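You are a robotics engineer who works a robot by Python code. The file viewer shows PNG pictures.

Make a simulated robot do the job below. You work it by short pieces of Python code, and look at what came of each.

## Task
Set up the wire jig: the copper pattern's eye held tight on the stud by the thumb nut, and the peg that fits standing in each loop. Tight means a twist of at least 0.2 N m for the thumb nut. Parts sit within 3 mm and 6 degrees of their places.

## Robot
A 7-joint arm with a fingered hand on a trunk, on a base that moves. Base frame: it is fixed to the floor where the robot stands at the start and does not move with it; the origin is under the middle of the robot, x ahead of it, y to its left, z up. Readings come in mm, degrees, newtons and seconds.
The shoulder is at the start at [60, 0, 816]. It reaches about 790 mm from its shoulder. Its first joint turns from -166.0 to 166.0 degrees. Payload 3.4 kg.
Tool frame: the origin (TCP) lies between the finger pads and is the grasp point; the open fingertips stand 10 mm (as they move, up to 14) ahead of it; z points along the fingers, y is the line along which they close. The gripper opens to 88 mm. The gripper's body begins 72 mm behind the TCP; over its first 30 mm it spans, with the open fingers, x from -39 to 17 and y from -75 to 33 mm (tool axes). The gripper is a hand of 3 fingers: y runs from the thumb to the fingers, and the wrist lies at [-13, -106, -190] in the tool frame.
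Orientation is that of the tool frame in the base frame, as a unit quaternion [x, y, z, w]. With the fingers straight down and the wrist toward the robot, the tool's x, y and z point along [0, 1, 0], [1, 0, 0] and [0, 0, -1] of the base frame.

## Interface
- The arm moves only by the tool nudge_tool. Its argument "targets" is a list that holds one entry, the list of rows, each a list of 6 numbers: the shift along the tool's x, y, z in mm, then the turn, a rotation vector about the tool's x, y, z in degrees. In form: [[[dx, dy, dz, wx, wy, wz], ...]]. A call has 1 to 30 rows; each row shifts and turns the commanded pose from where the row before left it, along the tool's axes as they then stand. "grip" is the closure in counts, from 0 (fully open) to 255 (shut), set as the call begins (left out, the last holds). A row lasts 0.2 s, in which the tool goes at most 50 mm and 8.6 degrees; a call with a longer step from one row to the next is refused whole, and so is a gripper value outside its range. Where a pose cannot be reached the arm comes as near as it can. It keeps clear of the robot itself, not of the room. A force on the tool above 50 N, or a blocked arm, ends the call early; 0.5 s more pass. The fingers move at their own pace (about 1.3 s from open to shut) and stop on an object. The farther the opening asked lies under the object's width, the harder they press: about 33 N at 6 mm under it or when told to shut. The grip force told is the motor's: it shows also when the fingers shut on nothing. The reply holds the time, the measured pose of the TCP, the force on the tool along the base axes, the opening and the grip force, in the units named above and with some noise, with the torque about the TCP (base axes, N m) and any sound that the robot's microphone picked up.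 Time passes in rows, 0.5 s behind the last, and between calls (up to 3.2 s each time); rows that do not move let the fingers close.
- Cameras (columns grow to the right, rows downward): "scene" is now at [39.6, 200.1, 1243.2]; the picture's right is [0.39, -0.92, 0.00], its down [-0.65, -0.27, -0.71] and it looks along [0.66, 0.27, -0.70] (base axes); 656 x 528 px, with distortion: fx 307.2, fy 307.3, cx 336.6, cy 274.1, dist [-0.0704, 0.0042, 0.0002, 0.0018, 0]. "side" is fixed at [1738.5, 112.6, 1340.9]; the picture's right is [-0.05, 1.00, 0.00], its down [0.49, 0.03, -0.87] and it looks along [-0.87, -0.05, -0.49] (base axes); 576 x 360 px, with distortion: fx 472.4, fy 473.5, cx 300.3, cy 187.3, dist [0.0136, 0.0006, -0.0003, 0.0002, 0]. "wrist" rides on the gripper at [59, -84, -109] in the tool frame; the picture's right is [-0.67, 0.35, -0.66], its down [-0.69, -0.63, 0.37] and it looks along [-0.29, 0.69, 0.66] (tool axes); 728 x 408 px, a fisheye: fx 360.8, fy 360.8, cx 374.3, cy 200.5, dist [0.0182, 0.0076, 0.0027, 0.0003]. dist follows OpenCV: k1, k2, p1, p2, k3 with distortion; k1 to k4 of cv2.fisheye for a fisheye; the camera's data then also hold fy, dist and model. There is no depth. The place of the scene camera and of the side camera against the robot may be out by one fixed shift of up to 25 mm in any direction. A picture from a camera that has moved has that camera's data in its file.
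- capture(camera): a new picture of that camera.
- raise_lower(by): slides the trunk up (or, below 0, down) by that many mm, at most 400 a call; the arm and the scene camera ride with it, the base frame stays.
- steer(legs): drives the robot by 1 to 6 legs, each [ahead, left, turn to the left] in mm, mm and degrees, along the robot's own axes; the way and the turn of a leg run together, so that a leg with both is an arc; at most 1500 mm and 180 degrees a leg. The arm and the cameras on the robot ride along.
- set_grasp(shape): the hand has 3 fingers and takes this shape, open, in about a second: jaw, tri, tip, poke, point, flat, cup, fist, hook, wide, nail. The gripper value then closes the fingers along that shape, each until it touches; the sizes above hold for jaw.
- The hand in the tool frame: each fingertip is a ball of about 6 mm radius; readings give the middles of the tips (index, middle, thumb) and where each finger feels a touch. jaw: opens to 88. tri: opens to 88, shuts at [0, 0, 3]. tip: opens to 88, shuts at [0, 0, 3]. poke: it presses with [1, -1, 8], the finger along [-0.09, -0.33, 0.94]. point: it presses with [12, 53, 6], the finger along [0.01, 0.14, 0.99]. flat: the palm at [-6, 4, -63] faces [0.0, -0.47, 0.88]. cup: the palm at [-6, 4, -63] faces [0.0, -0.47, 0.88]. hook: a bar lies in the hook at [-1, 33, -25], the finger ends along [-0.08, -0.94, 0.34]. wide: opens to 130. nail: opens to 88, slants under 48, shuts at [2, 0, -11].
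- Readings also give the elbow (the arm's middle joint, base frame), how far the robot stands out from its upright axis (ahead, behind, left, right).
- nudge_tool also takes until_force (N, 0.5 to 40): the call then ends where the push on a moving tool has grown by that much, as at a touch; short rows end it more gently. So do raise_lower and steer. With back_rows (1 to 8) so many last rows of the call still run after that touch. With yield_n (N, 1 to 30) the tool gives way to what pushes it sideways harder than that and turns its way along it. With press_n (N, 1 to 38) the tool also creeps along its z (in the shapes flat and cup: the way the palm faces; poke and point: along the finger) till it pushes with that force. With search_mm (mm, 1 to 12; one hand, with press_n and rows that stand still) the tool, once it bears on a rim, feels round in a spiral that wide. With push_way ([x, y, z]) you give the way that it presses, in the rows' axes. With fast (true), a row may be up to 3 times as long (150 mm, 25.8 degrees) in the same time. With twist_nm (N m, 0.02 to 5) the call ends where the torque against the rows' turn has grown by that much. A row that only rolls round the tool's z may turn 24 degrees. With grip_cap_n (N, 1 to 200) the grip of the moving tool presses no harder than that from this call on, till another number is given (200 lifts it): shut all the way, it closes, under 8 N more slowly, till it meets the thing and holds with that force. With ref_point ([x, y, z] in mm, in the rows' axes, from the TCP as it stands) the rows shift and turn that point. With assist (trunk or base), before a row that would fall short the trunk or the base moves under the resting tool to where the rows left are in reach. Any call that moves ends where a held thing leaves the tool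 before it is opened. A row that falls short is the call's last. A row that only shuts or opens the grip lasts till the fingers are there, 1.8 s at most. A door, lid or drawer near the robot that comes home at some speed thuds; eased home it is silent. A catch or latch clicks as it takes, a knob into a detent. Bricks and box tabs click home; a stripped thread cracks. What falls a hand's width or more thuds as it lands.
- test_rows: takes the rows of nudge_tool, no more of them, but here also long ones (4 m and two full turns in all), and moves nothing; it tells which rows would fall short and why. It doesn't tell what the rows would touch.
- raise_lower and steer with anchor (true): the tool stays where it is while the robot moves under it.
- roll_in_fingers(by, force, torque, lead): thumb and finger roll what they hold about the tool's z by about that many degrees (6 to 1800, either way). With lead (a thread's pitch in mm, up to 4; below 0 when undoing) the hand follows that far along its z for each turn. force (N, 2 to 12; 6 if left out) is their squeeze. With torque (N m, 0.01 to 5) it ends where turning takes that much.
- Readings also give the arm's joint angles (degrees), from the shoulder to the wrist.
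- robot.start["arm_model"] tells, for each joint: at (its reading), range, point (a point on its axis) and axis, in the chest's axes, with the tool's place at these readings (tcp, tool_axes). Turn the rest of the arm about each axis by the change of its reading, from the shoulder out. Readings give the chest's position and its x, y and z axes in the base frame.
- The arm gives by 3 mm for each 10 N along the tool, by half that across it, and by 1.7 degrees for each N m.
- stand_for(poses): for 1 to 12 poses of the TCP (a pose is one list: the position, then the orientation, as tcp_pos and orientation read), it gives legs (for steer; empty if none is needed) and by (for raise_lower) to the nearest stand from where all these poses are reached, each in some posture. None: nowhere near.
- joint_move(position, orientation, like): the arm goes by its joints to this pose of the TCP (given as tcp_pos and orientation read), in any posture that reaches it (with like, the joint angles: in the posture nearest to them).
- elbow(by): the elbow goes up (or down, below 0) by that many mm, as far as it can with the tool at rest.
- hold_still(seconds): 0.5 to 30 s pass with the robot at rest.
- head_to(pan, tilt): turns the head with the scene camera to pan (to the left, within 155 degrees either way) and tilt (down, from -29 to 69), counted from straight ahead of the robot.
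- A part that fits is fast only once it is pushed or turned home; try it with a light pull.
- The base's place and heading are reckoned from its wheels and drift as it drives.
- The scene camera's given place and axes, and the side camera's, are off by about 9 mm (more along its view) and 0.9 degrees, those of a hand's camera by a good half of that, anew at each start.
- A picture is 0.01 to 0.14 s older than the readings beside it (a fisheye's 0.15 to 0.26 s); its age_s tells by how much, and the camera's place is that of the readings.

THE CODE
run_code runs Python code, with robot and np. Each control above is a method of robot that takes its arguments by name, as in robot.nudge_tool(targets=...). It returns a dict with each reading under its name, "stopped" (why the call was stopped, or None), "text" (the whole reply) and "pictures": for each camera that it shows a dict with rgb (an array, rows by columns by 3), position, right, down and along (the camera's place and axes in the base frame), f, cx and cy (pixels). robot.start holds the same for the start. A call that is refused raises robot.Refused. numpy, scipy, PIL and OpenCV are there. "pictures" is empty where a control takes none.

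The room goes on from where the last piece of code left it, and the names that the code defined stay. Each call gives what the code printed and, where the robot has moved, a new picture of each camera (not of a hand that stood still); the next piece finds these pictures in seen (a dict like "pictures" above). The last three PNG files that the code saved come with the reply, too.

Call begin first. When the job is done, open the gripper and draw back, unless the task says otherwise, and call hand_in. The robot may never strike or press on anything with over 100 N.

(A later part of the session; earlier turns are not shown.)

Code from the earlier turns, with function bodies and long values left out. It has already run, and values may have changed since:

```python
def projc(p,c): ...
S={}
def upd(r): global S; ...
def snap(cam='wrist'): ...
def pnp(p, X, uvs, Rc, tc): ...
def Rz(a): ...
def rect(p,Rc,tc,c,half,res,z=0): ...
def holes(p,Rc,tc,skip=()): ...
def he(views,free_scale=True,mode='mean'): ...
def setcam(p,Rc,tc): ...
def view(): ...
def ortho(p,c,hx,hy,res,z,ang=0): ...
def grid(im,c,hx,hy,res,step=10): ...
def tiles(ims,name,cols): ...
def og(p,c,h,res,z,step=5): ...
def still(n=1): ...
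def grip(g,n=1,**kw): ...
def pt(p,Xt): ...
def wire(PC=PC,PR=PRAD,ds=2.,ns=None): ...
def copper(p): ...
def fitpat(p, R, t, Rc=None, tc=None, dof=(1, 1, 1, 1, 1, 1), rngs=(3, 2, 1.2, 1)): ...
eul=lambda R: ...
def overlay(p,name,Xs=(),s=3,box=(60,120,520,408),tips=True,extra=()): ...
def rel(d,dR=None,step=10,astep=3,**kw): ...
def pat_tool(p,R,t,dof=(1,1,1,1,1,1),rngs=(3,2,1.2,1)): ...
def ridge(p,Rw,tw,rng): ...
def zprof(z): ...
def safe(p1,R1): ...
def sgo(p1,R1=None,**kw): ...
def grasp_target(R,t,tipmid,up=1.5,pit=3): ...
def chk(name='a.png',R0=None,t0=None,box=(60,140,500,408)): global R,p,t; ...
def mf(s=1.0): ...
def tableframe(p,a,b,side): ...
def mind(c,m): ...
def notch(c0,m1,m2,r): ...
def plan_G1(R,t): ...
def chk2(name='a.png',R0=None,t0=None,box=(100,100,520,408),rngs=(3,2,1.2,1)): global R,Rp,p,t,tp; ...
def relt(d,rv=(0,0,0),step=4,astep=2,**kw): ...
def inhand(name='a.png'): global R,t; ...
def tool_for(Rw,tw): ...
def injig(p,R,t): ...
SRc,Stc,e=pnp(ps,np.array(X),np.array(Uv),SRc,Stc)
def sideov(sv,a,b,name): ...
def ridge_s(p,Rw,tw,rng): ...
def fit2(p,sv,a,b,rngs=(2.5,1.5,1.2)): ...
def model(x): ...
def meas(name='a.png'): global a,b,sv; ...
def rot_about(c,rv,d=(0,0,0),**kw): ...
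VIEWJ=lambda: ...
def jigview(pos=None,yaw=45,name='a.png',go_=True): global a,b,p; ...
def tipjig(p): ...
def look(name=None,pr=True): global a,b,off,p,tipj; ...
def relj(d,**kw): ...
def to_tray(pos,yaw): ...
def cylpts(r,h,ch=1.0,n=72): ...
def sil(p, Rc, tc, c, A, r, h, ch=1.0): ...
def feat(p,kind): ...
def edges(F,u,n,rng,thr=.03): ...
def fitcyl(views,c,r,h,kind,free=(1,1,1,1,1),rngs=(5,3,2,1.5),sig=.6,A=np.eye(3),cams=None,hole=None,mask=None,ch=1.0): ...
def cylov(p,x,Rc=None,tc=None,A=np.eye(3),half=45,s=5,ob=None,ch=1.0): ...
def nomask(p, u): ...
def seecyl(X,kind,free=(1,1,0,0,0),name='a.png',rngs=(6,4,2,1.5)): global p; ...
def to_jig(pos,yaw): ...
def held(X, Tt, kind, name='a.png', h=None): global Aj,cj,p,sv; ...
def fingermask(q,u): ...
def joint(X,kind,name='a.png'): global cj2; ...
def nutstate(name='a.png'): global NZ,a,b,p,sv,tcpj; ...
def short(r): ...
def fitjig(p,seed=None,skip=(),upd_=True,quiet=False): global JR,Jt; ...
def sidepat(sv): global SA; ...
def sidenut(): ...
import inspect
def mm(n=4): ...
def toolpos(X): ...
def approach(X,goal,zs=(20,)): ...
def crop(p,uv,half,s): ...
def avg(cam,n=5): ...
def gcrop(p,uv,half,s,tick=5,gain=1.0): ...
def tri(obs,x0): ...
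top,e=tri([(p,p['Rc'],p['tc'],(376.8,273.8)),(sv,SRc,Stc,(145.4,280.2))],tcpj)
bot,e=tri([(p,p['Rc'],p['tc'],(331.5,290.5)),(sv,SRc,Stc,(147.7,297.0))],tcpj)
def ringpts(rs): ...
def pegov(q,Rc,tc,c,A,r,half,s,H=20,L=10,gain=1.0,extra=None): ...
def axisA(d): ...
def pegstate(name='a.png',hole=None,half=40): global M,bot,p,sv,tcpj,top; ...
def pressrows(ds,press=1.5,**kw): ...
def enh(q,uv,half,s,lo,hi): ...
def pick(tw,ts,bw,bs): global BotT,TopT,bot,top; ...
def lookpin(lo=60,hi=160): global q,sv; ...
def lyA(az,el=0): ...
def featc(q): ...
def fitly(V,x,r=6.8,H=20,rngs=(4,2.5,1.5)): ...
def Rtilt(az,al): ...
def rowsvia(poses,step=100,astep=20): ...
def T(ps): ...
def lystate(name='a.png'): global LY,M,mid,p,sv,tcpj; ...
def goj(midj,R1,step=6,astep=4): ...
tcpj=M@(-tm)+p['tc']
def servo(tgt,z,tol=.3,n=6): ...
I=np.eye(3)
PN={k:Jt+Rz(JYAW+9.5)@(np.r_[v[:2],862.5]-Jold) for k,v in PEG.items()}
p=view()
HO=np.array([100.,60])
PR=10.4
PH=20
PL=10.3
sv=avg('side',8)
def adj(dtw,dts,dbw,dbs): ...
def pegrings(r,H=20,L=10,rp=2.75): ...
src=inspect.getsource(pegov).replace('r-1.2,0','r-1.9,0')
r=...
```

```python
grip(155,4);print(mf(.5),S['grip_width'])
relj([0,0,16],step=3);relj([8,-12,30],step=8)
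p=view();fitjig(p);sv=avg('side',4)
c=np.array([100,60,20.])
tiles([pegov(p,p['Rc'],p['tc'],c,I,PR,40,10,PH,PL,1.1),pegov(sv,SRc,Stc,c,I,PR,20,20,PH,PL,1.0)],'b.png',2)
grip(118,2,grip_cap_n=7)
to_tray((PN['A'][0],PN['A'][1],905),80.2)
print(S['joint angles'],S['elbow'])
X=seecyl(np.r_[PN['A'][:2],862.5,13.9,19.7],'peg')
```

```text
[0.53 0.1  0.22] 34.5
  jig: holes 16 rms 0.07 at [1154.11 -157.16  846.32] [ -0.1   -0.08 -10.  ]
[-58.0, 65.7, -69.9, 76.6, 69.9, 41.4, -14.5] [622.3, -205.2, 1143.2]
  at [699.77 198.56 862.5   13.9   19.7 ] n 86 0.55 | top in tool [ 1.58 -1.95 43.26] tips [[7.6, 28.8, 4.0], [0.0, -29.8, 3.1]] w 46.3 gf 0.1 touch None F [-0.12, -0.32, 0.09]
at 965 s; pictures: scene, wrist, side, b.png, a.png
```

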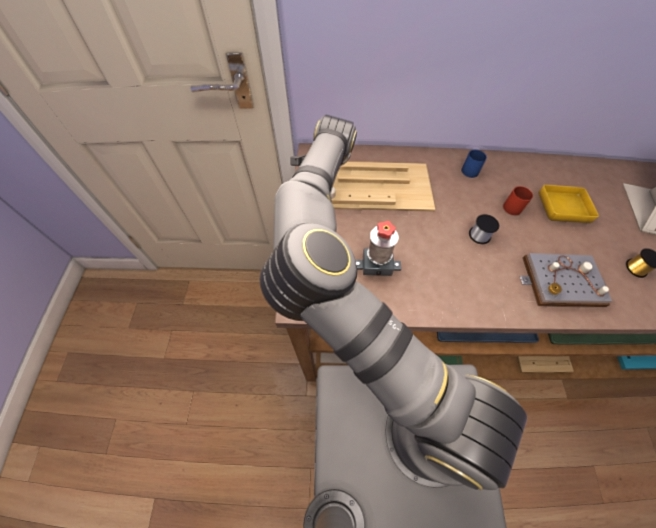

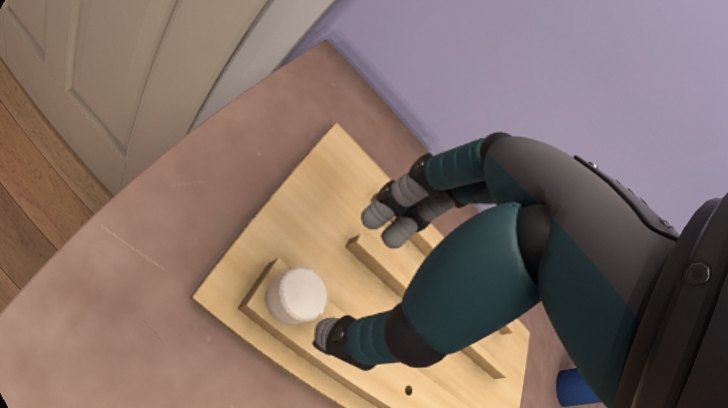

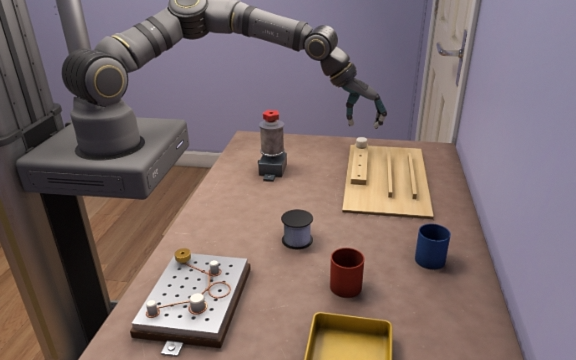

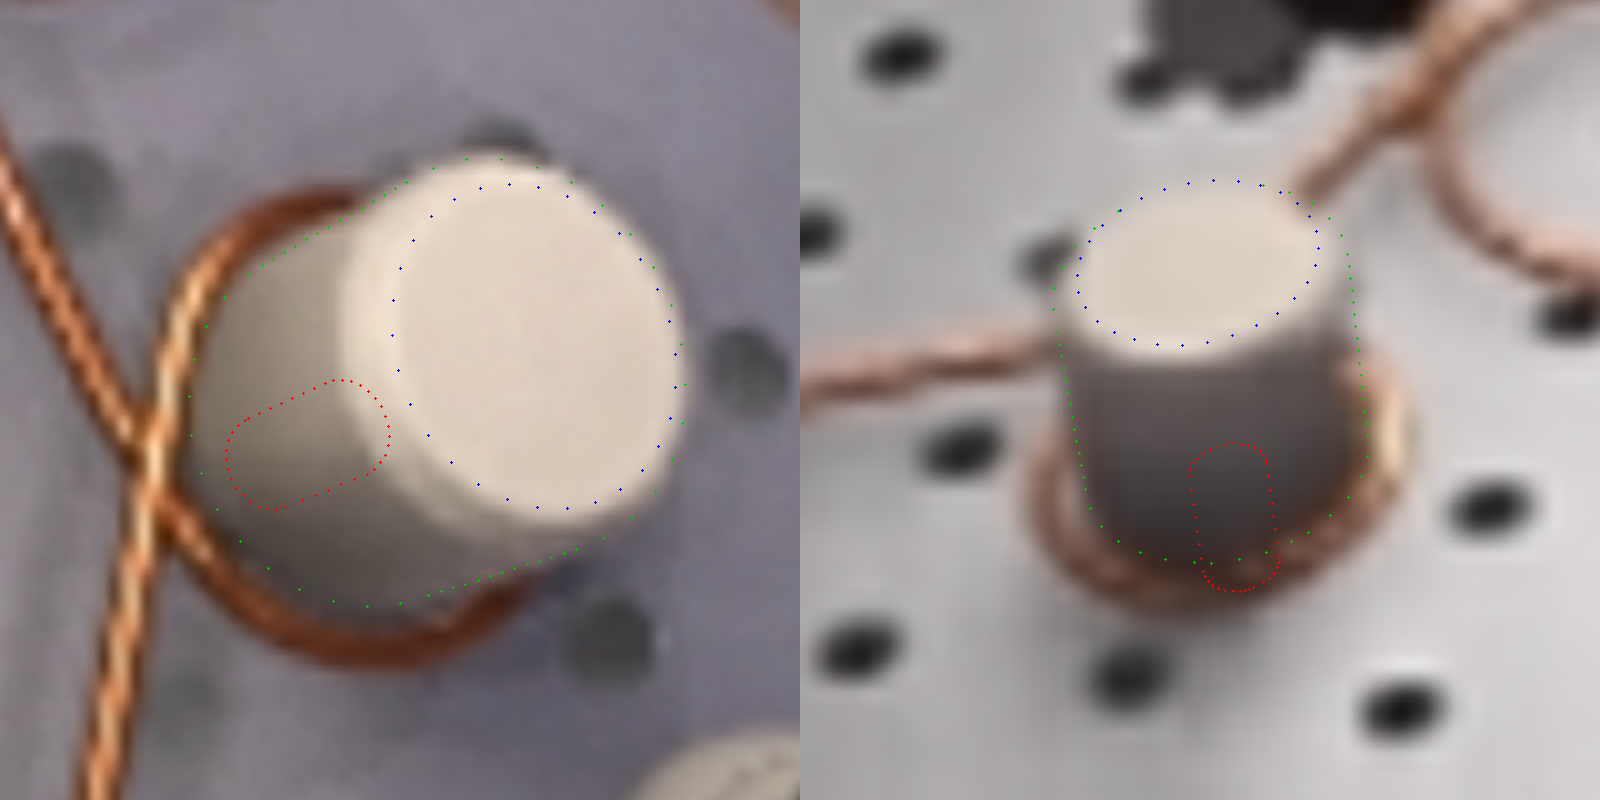

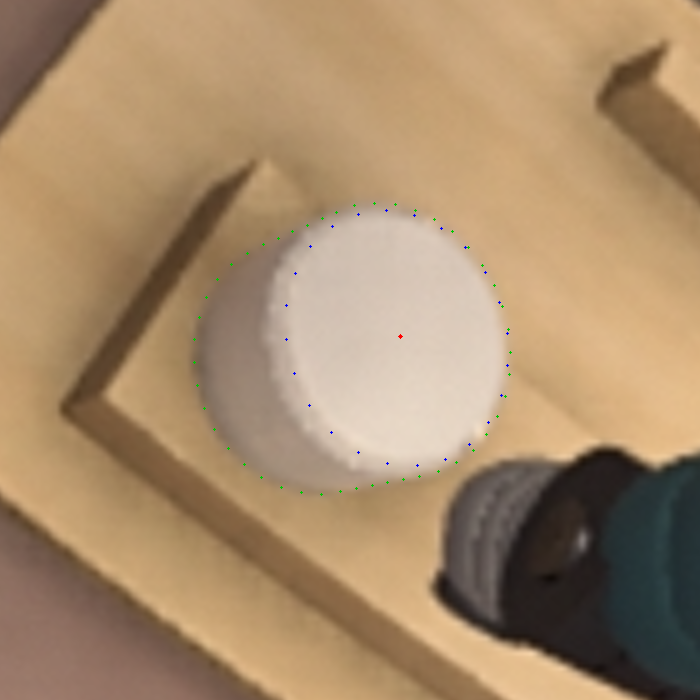

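```python
X=approach(X,(.3,0,-4.5),zs=(20,6));print(S['elbow'])
assert np.linalg.norm(toolpos(X)[:2])<2
grip(255,3,grip_cap_n=7);short(S);print(S['fingertips']);grip(255,3,grip_cap_n=12);short(S);print(S['fingertips'])
p=view();im1=crop(p,(350,280),70,5)
for dz in (4,8,18):
    r=rel((0,0,dz),step=2,until_force=5);print(dz,mf(.5),S['grip_width'],S['gripper_force'],S.get('touch'))
    if r['stopped']:break
p=view();sv=snap('side')
tiles([im1,crop(p,(350,280),70,5)],'b.png',2)
```

```text
at [700.55 198.03 862.5   13.9   19.7 ] n 83 0.6 | top in tool [ 1.16 -0.19 20.15] tips [[7.6, 28.8, 4.0], [0.0, -29.8, 3.1]] w 46.3 gf 0.1 touch None F [-0.07, -0.19, -0.23]
  at [699.99 199.03 862.5   13.9   19.7 ] n 96 0.38 | top in tool [-0.4   0.68  5.65] tips [[7.6, 28.8, 4.0], [0.0, -29.8, 3.1]] w 46.3 gf 0.0 touch None F [0.18, -0.01, -0.05]
  at [700.43 198.66 862.5   13.9   19.7 ] n 107 0.4 | top in tool [ 0.55 -0.59 -3.85] tips [[7.6, 28.8, 4.0], [0.0, -29.8, 3.1]] w 46.3 gf 0.1 touch None F [0.13, 0.1, 0.07]
[621.0, -201.7, 1130.0]
['force: [-0.6, -0.9, 0.5]', 'mean force: [-0.01, 0.07, 0.12]', 'moment: [0.03, 0.01, 0.02]', 'grip_width: 20.2', 'gripper_force: 6.9', 'touch: [[5.3, 11.6, 3.9], [-5.2, 12.9, 3.5], [-1.0, -14.4, 2.1]]']
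[[7.4, 14.8, 3.4], [-7.1, 16.3, 2.8], [-0.5, -19.1, 1.6]]
['force: [-0.7, -0.3, -0.8]', 'mean force: [-0.3, -0.08, 0.09]', 'moment: [-0.01, 0.03, 0.01]', 'grip_width: 18.9', 'gripper_force: 12.2', 'touch: [[5.2, 10.6, 3.6], [-6.2, 12.4, 3.0], [-0.7, -15.3, 3.1]]']
[[7.2, 14.3, 5.0], [-7.6, 14.5, 2.5], [-0.5, -19.1, 1.6]]
4 [-0.14  0.17 -0.22] 18.8 12.2 [[5.1, 11.4, 3.6], [-6.1, 11.9, 3.2], [-1.6, -14.7, 3.5]]
8 [-0.45  0.01 -0.37] 18.8 11.9 [[4.8, 11.1, 4.0], [-6.2, 12.4, 2.3], [-1.1, -14.3, 3.6]]
18 [-0.22 -0.28 -0.3 ] 18.8 11.8 [[5.6, 11.5, 4.0], [-5.6, 12.0, 2.9], [-1.1, -15.8, 2.1]]
at 979 s; pictures: scene, wrist, side, a.png, b.png
```

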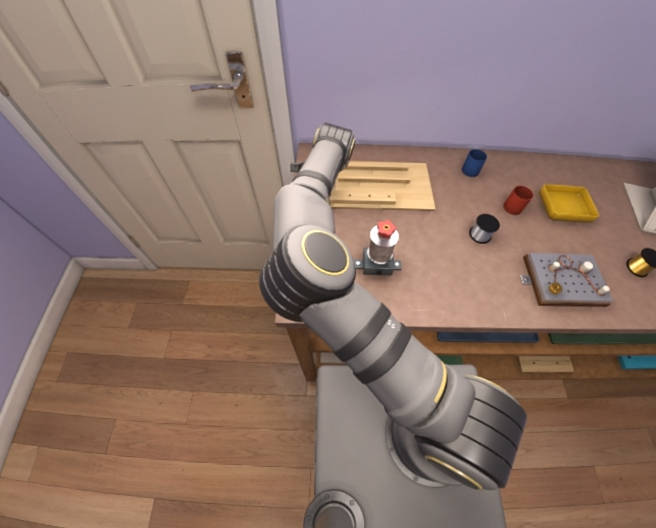

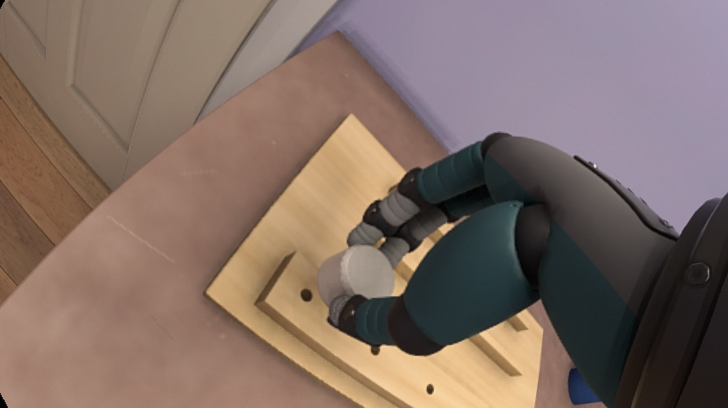

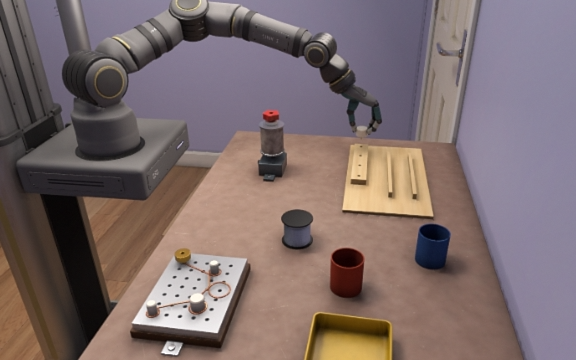

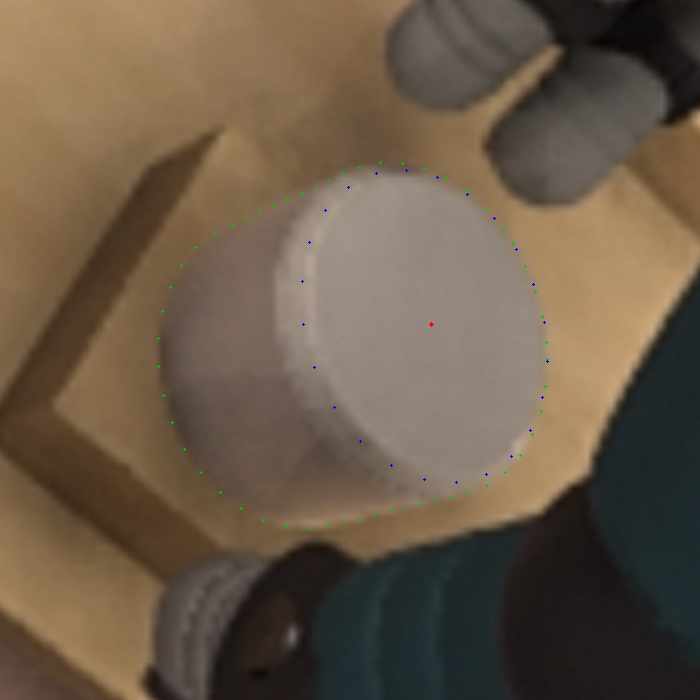

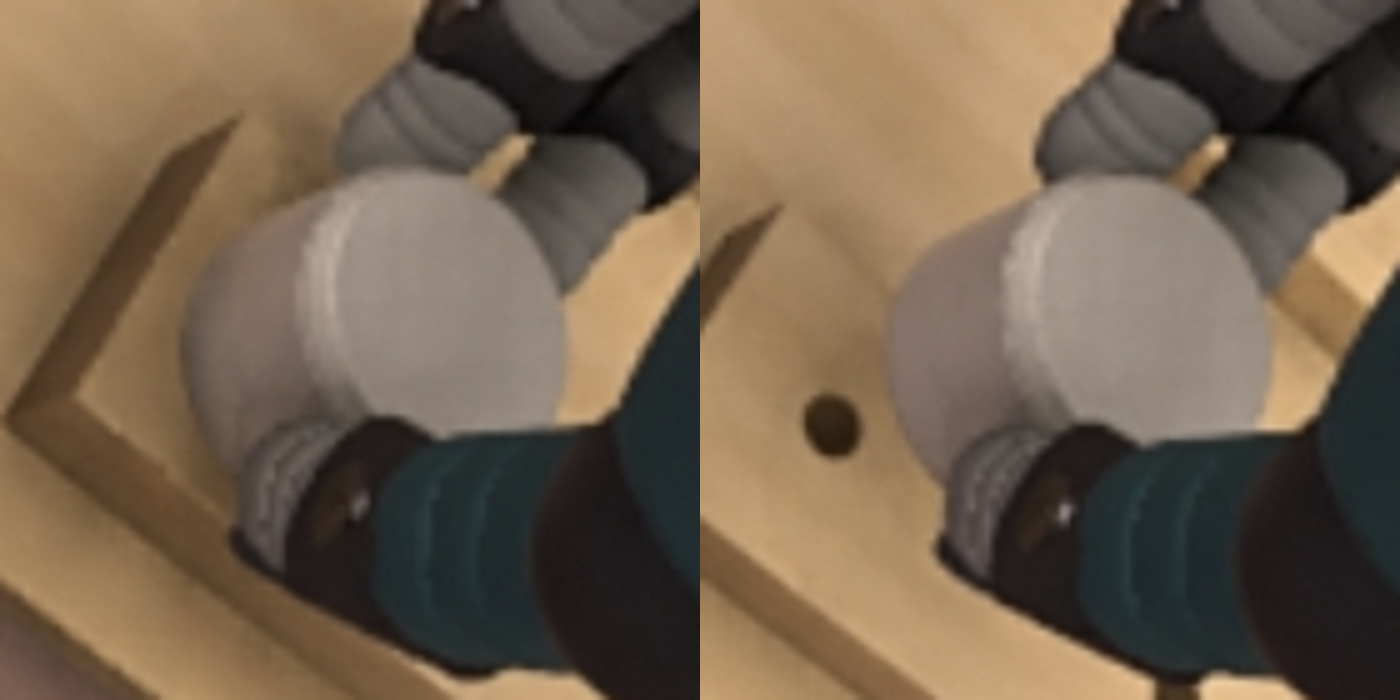

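```python
HO=np.array([60.,80]);PR=13.9
to_jig([59,80.5,52],88)
print(S['joint angles'],S['elbow'])
TopT=np.array([-1.2,-.8,-4.0]);BotT=np.array([-1.2,-.8,26.5])
pegstate(hole=HO,half=50)
```

```text
[21.0, 53.8, -55.2, 82.6, 86.0, 65.9, -95.8] [915.7, -209.0, 1187.8]
  tcp [58.14 81.71 54.21] top [59.3  80.87 58.22] pin end [59.37 80.86 27.72] holes 10 F [0.21, 0.15, -0.26] w 17.6 gf 11.8 [[4.7, 10.2, 3.9], [-6.6, 10.2, 3.5], [-1.0, -16.6, 2.8]]
at 991 s; pictures: scene, wrist, side, a.png
```

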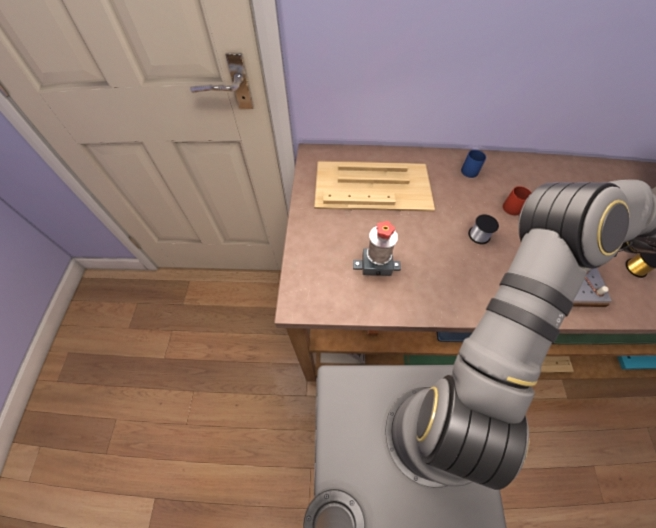

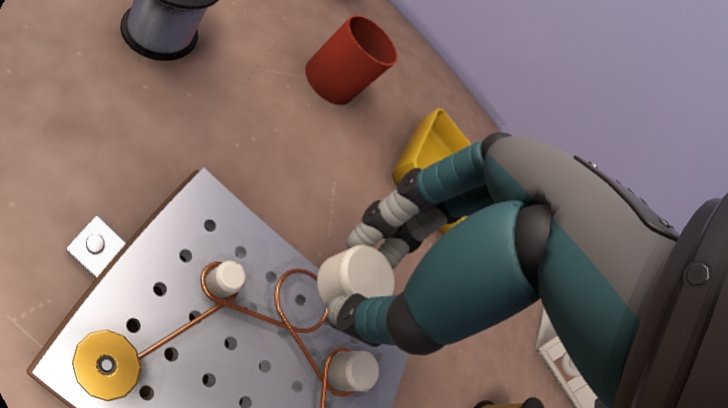

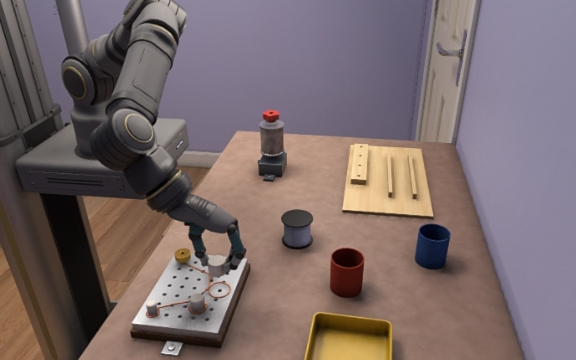

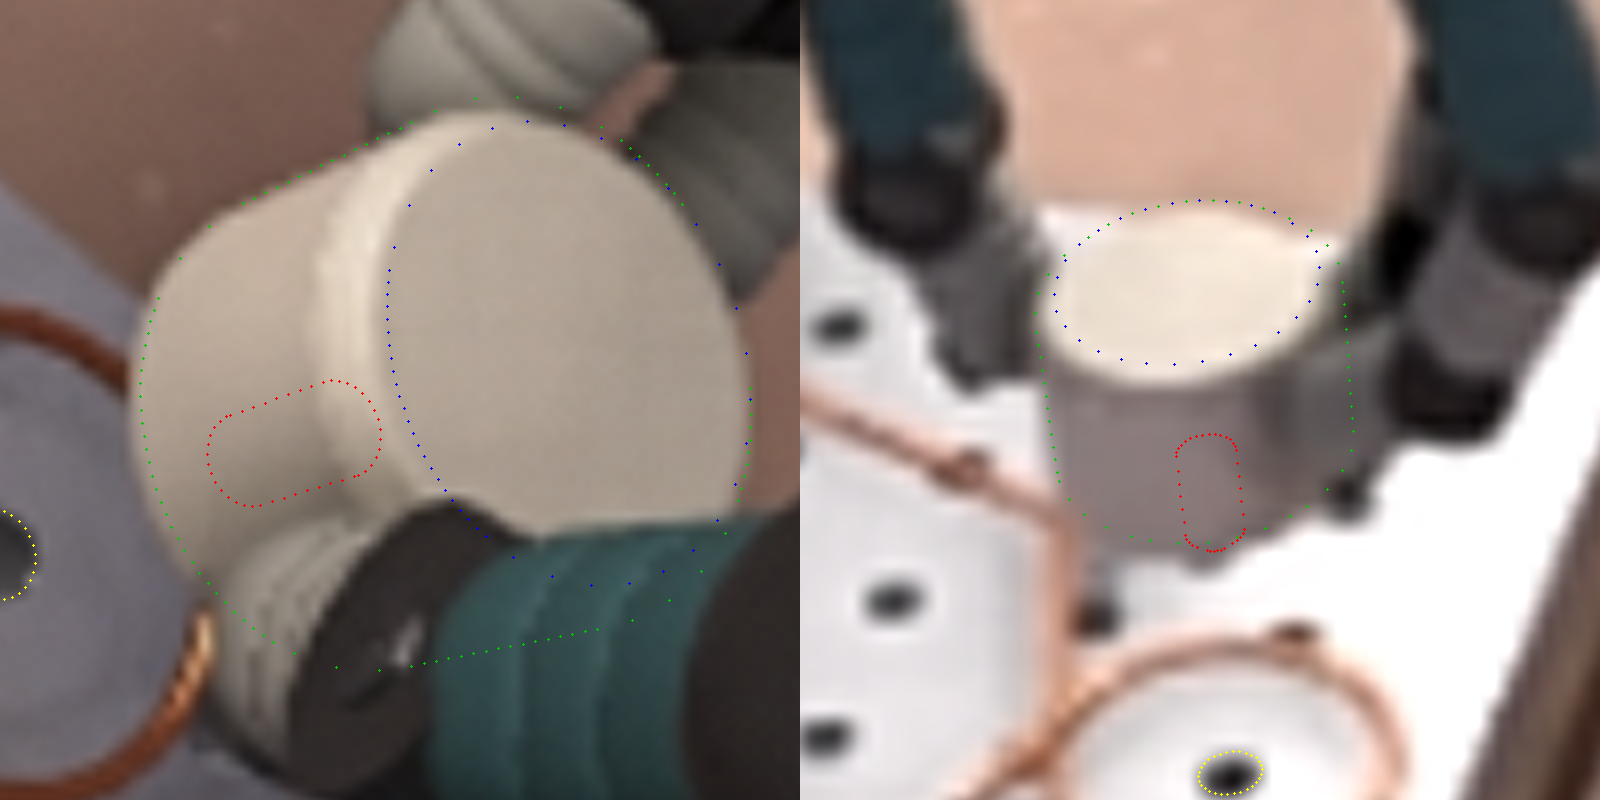

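```python
adj((-1.1,1.3),(-.35,.55),(-1.2,.9),(-.45,.7))
relj(np.r_[HO,9]-bot,step=4);pegstate(None)
relj(np.r_[HO,3]-bot,step=2);pegstate(None)
servo(tcpj[:2]+HO-bot[:2],tcpj[2]+2.5-bot[2],tol=.45,n=3);pegstate(hole=HO,half=50)
```

```text
top [59.52 80.55 57.47] [-0.    0.04  0.14 -0.07] in tool [-1.43 -1.11 -3.25]
bot [59.51 80.59 26.72] [-0.01  0.11  0.31 -0.13] in tool [-1.35 -1.06 27.5 ] [ -0.01   0.04 -30.75]
  tcp [59.12 80.76 36.17] top [60.5  79.61 39.43] pin end [60.51 79.58  8.68] holes 9 F [0.09, 0.24, -0.36] w 17.6 gf 11.7 [[4.7, 9.4, 4.5], [-6.1, 11.5, 3.5], [-1.0, -15.9, 2.8]]
  tcp [59.44 80.52 30.8 ] top [60.82 79.36 34.05] pin end [60.81 79.36  3.31] holes 8 F [-0.38, 0.24, -0.27] w 17.6 gf 12.0 [[4.7, 10.2, 4.2], [-6.9, 10.5, 2.7], [-0.7, -15.9, 2.8]]
  tcp [58.54 81.3  30.46] top [59.92 80.14 33.72] pin end [59.94 80.17  2.97] holes 8 F [-0.12, 0.25, -0.09] w 17.6 gf 12.0 [[5.5, 10.3, 4.3], [-6.2, 10.7, 3.1], [-1.2, -17.0, 3.4]]
  tcp [58.55 81.3  30.43] top [59.93 80.14 33.68] pin end [59.95 80.14  2.94] holes 9 F [0.03, 0.45, -0.18] w 17.6 gf 11.4 [[4.6, 9.9, 4.3], [-6.1, 11.2, 3.2], [-0.7, -16.3, 2.7]]
at 996 s; pictures: scene, wrist, side, a.png
```

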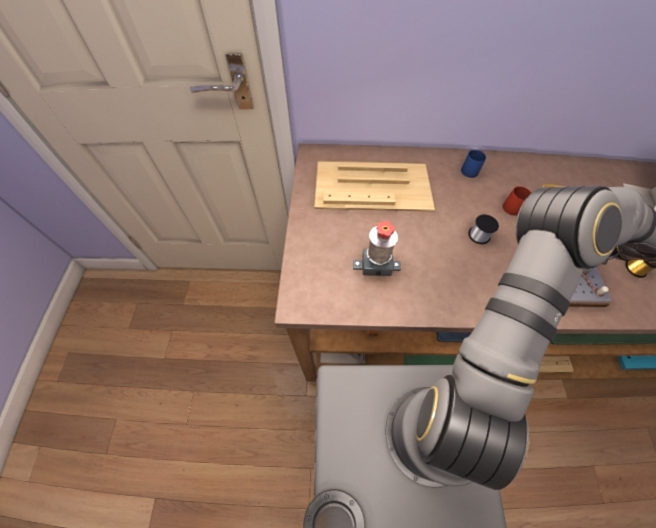

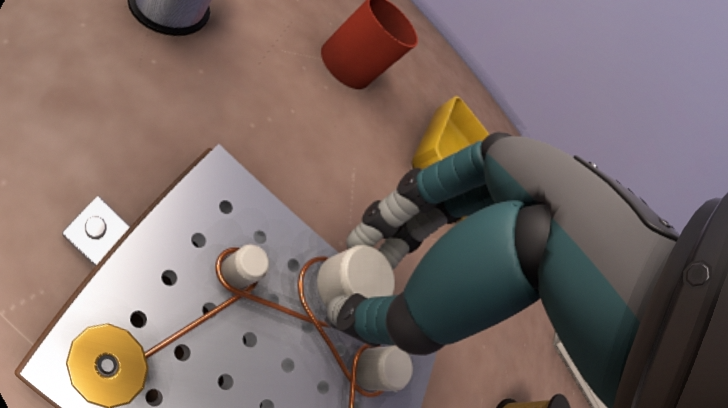

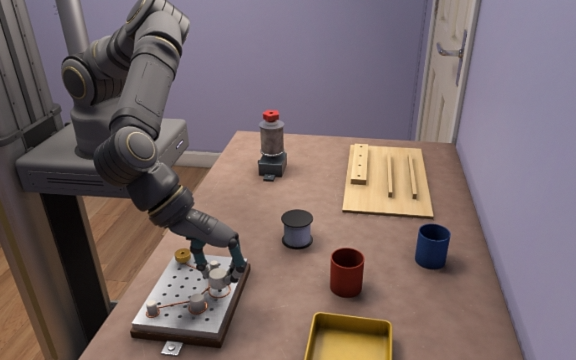

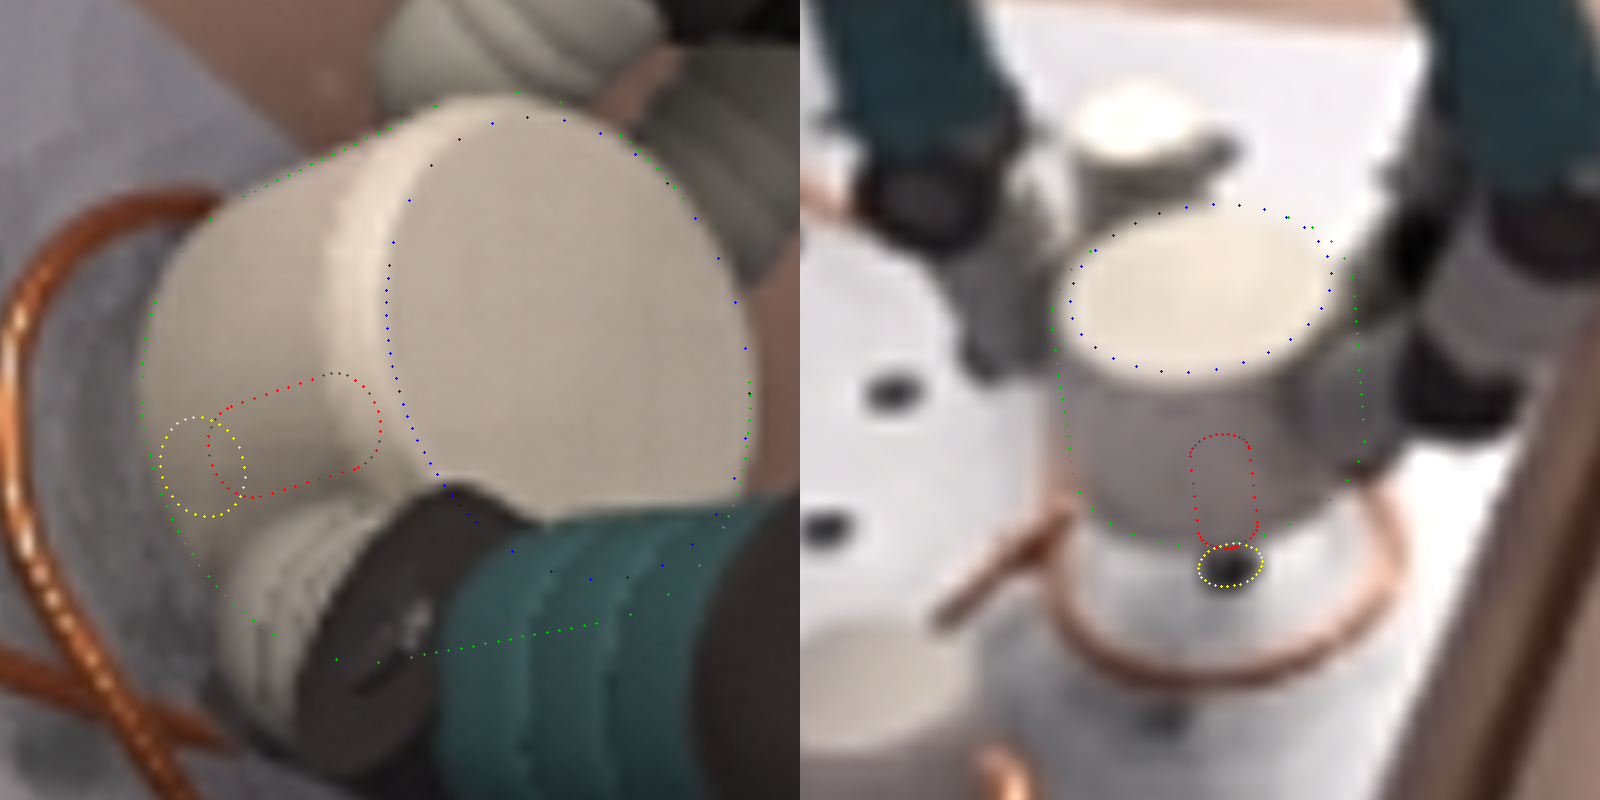

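```python
r=relj([0,0,-6.5],step=.7,until_force=2);pegstate(hole=HO,half=50)
```

```text
tcp [58.15 80.98 24.92] top [59.53 79.82 28.18] pin end [59.52 79.81 -2.57] holes 8 F [-0.13, 0.81, 0.14] w 17.6 gf 11.4 [[5.3, 10.2, 3.8], [-6.1, 12.6, 3.2], [-1.7, -15.4, 3.2]]
at 998 s; pictures: scene, wrist, side, a.png
```

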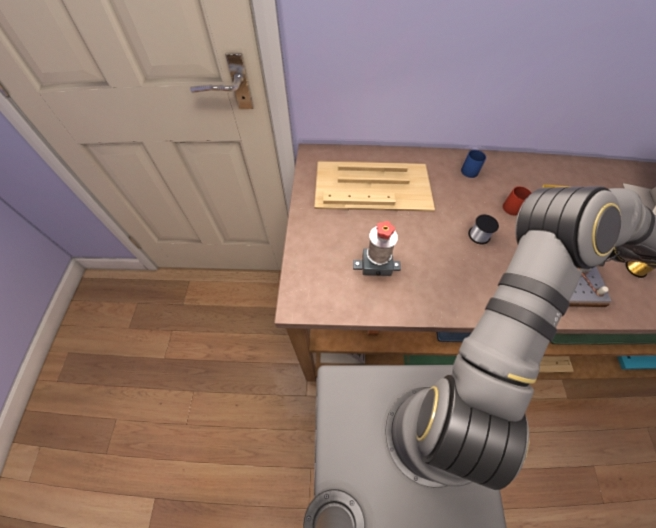

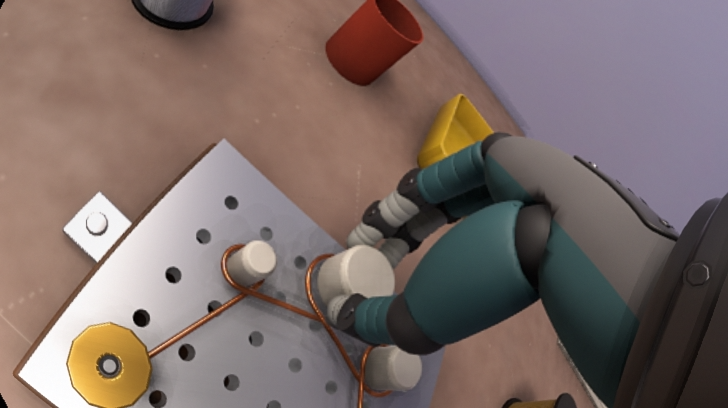

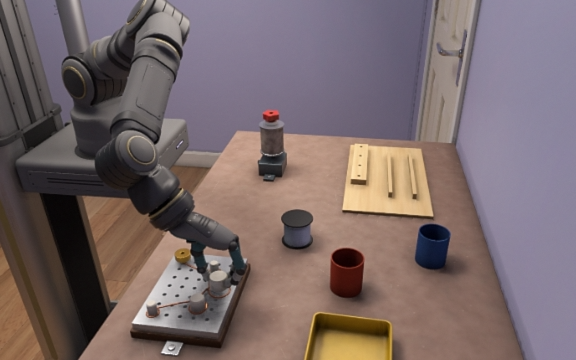

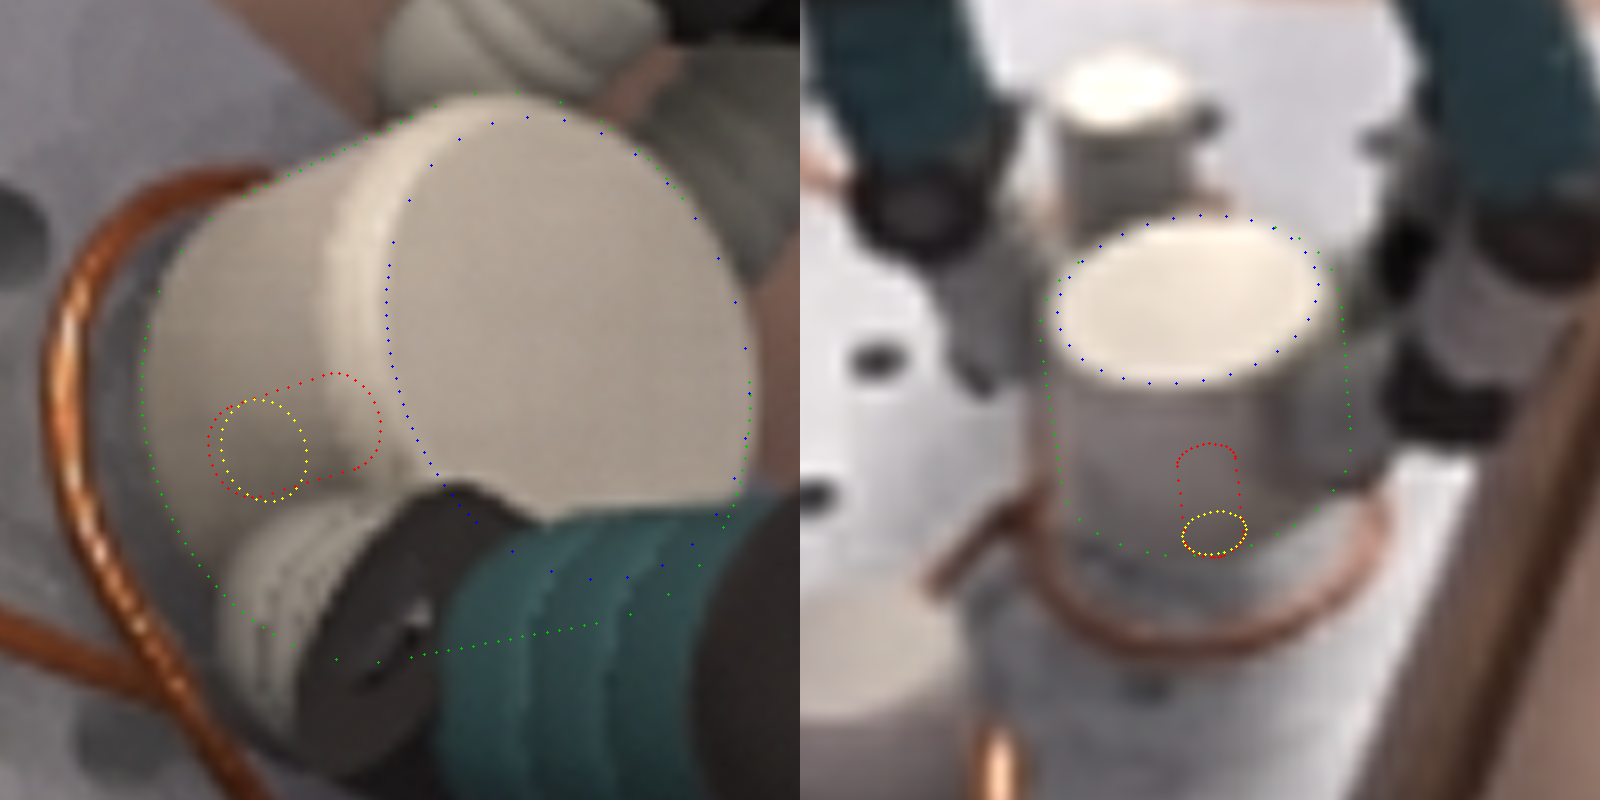

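```python
r=relj([.3,.2,-4],step=.7,until_force=3);pegstate(None)
if not r['stopped']:r=relj([0,0,-6.5],step=.6,until_force=3)
pegstate(hole=HO,half=50)
```

```text
tcp [58.19 81.75 20.41] top [59.57 80.59 23.67] pin end [59.6  80.59 -7.08] holes 8 F [0.08, -0.34, -0.24] w 17.6 gf 11.8 [[5.5, 9.7, 3.9], [-5.6, 10.9, 2.9], [-1.8, -16.2, 2.9]]
STOPPED stopped in row 10: the force on the tool changed by as much as was asked; the commanded pose now lies on the row's line, as far along as the tool got
  tcp [58.25 80.87 16.66] top [59.63 79.72 19.92] pin end [ 59.65  79.73 -10.83] holes 8 F [0.3, 0.29, 2.02] w 17.6 gf 12.2 [[5.6, 11.0, 3.9], [-5.9, 12.4, 3.1], [0.3, -15.1, 2.7]]
at 1003 s; pictures: scene, wrist, side, a.png
```

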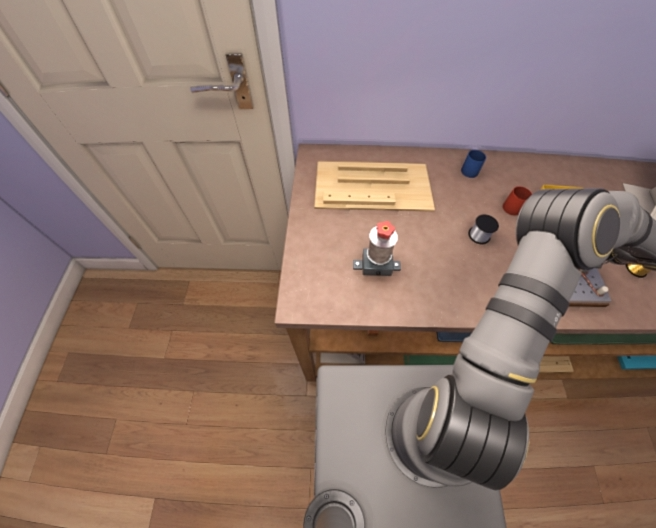

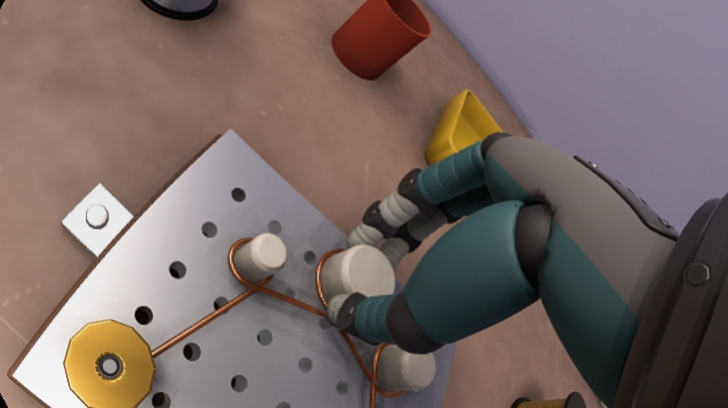

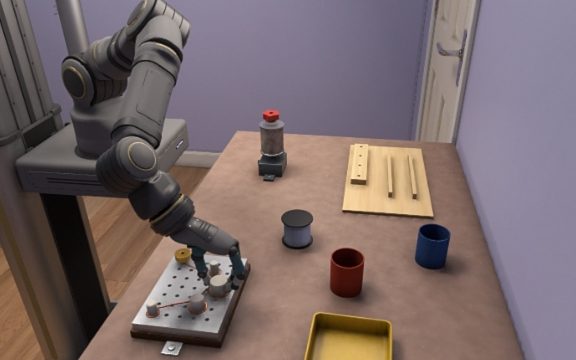

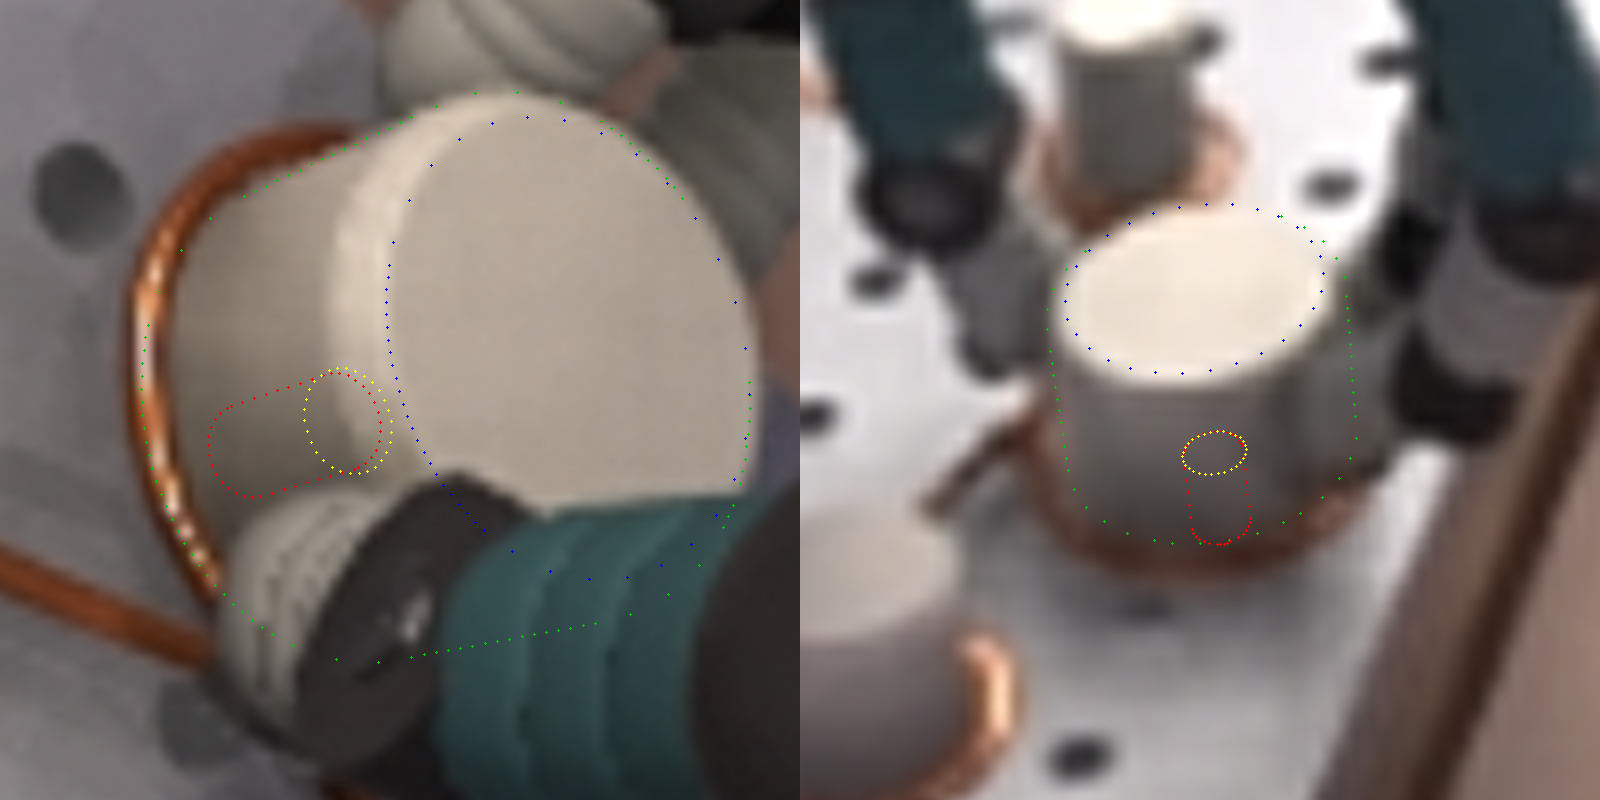

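```python
grip(135,4);print(mf(.5),S['grip_width'])
relj([0,0,16],step=3);relj([5,-10,35],step=8)
r=upd(robot.set_grasp(shape='tip'));grip(130,2,grip_cap_n=200)
jigview([90,0,80],45,name='a.png');V=[p];sv=avg('side',6)
PP=[((20,60),6.9),((60,80),13.9),((100,60),10.4),((120,0),6.9)]
tiles([pegov(p,p['Rc'],p['tc'],np.r_[c,20.],I,r_,40,5,PH,PL,1.1) for c,r_ in PP]+[pegov(sv,SRc,Stc,np.r_[c,20.],I,r_,20,10,PH,PL,1.0) for c,r_ in PP],'b.png',4)
```

```text
[-0.14  0.    0.28] 41.4
  jig: holes 16 rms 0.09 at [1154.46 -156.78  845.92] [ 0.05  0.03 -9.87]
  flat: yaw -0.34 n 113 0.16 offsets [[-0.14, 0.36], [0.22, 0.24], [0.34, -0.0], [0.22, -0.24], [-0.14, -0.36]] | free: [-0.2  0.6  0.4] [-0.12 -0.51 -0.48] 0.12
at 1014 s; pictures: scene, wrist, side, a.png, b.png
```

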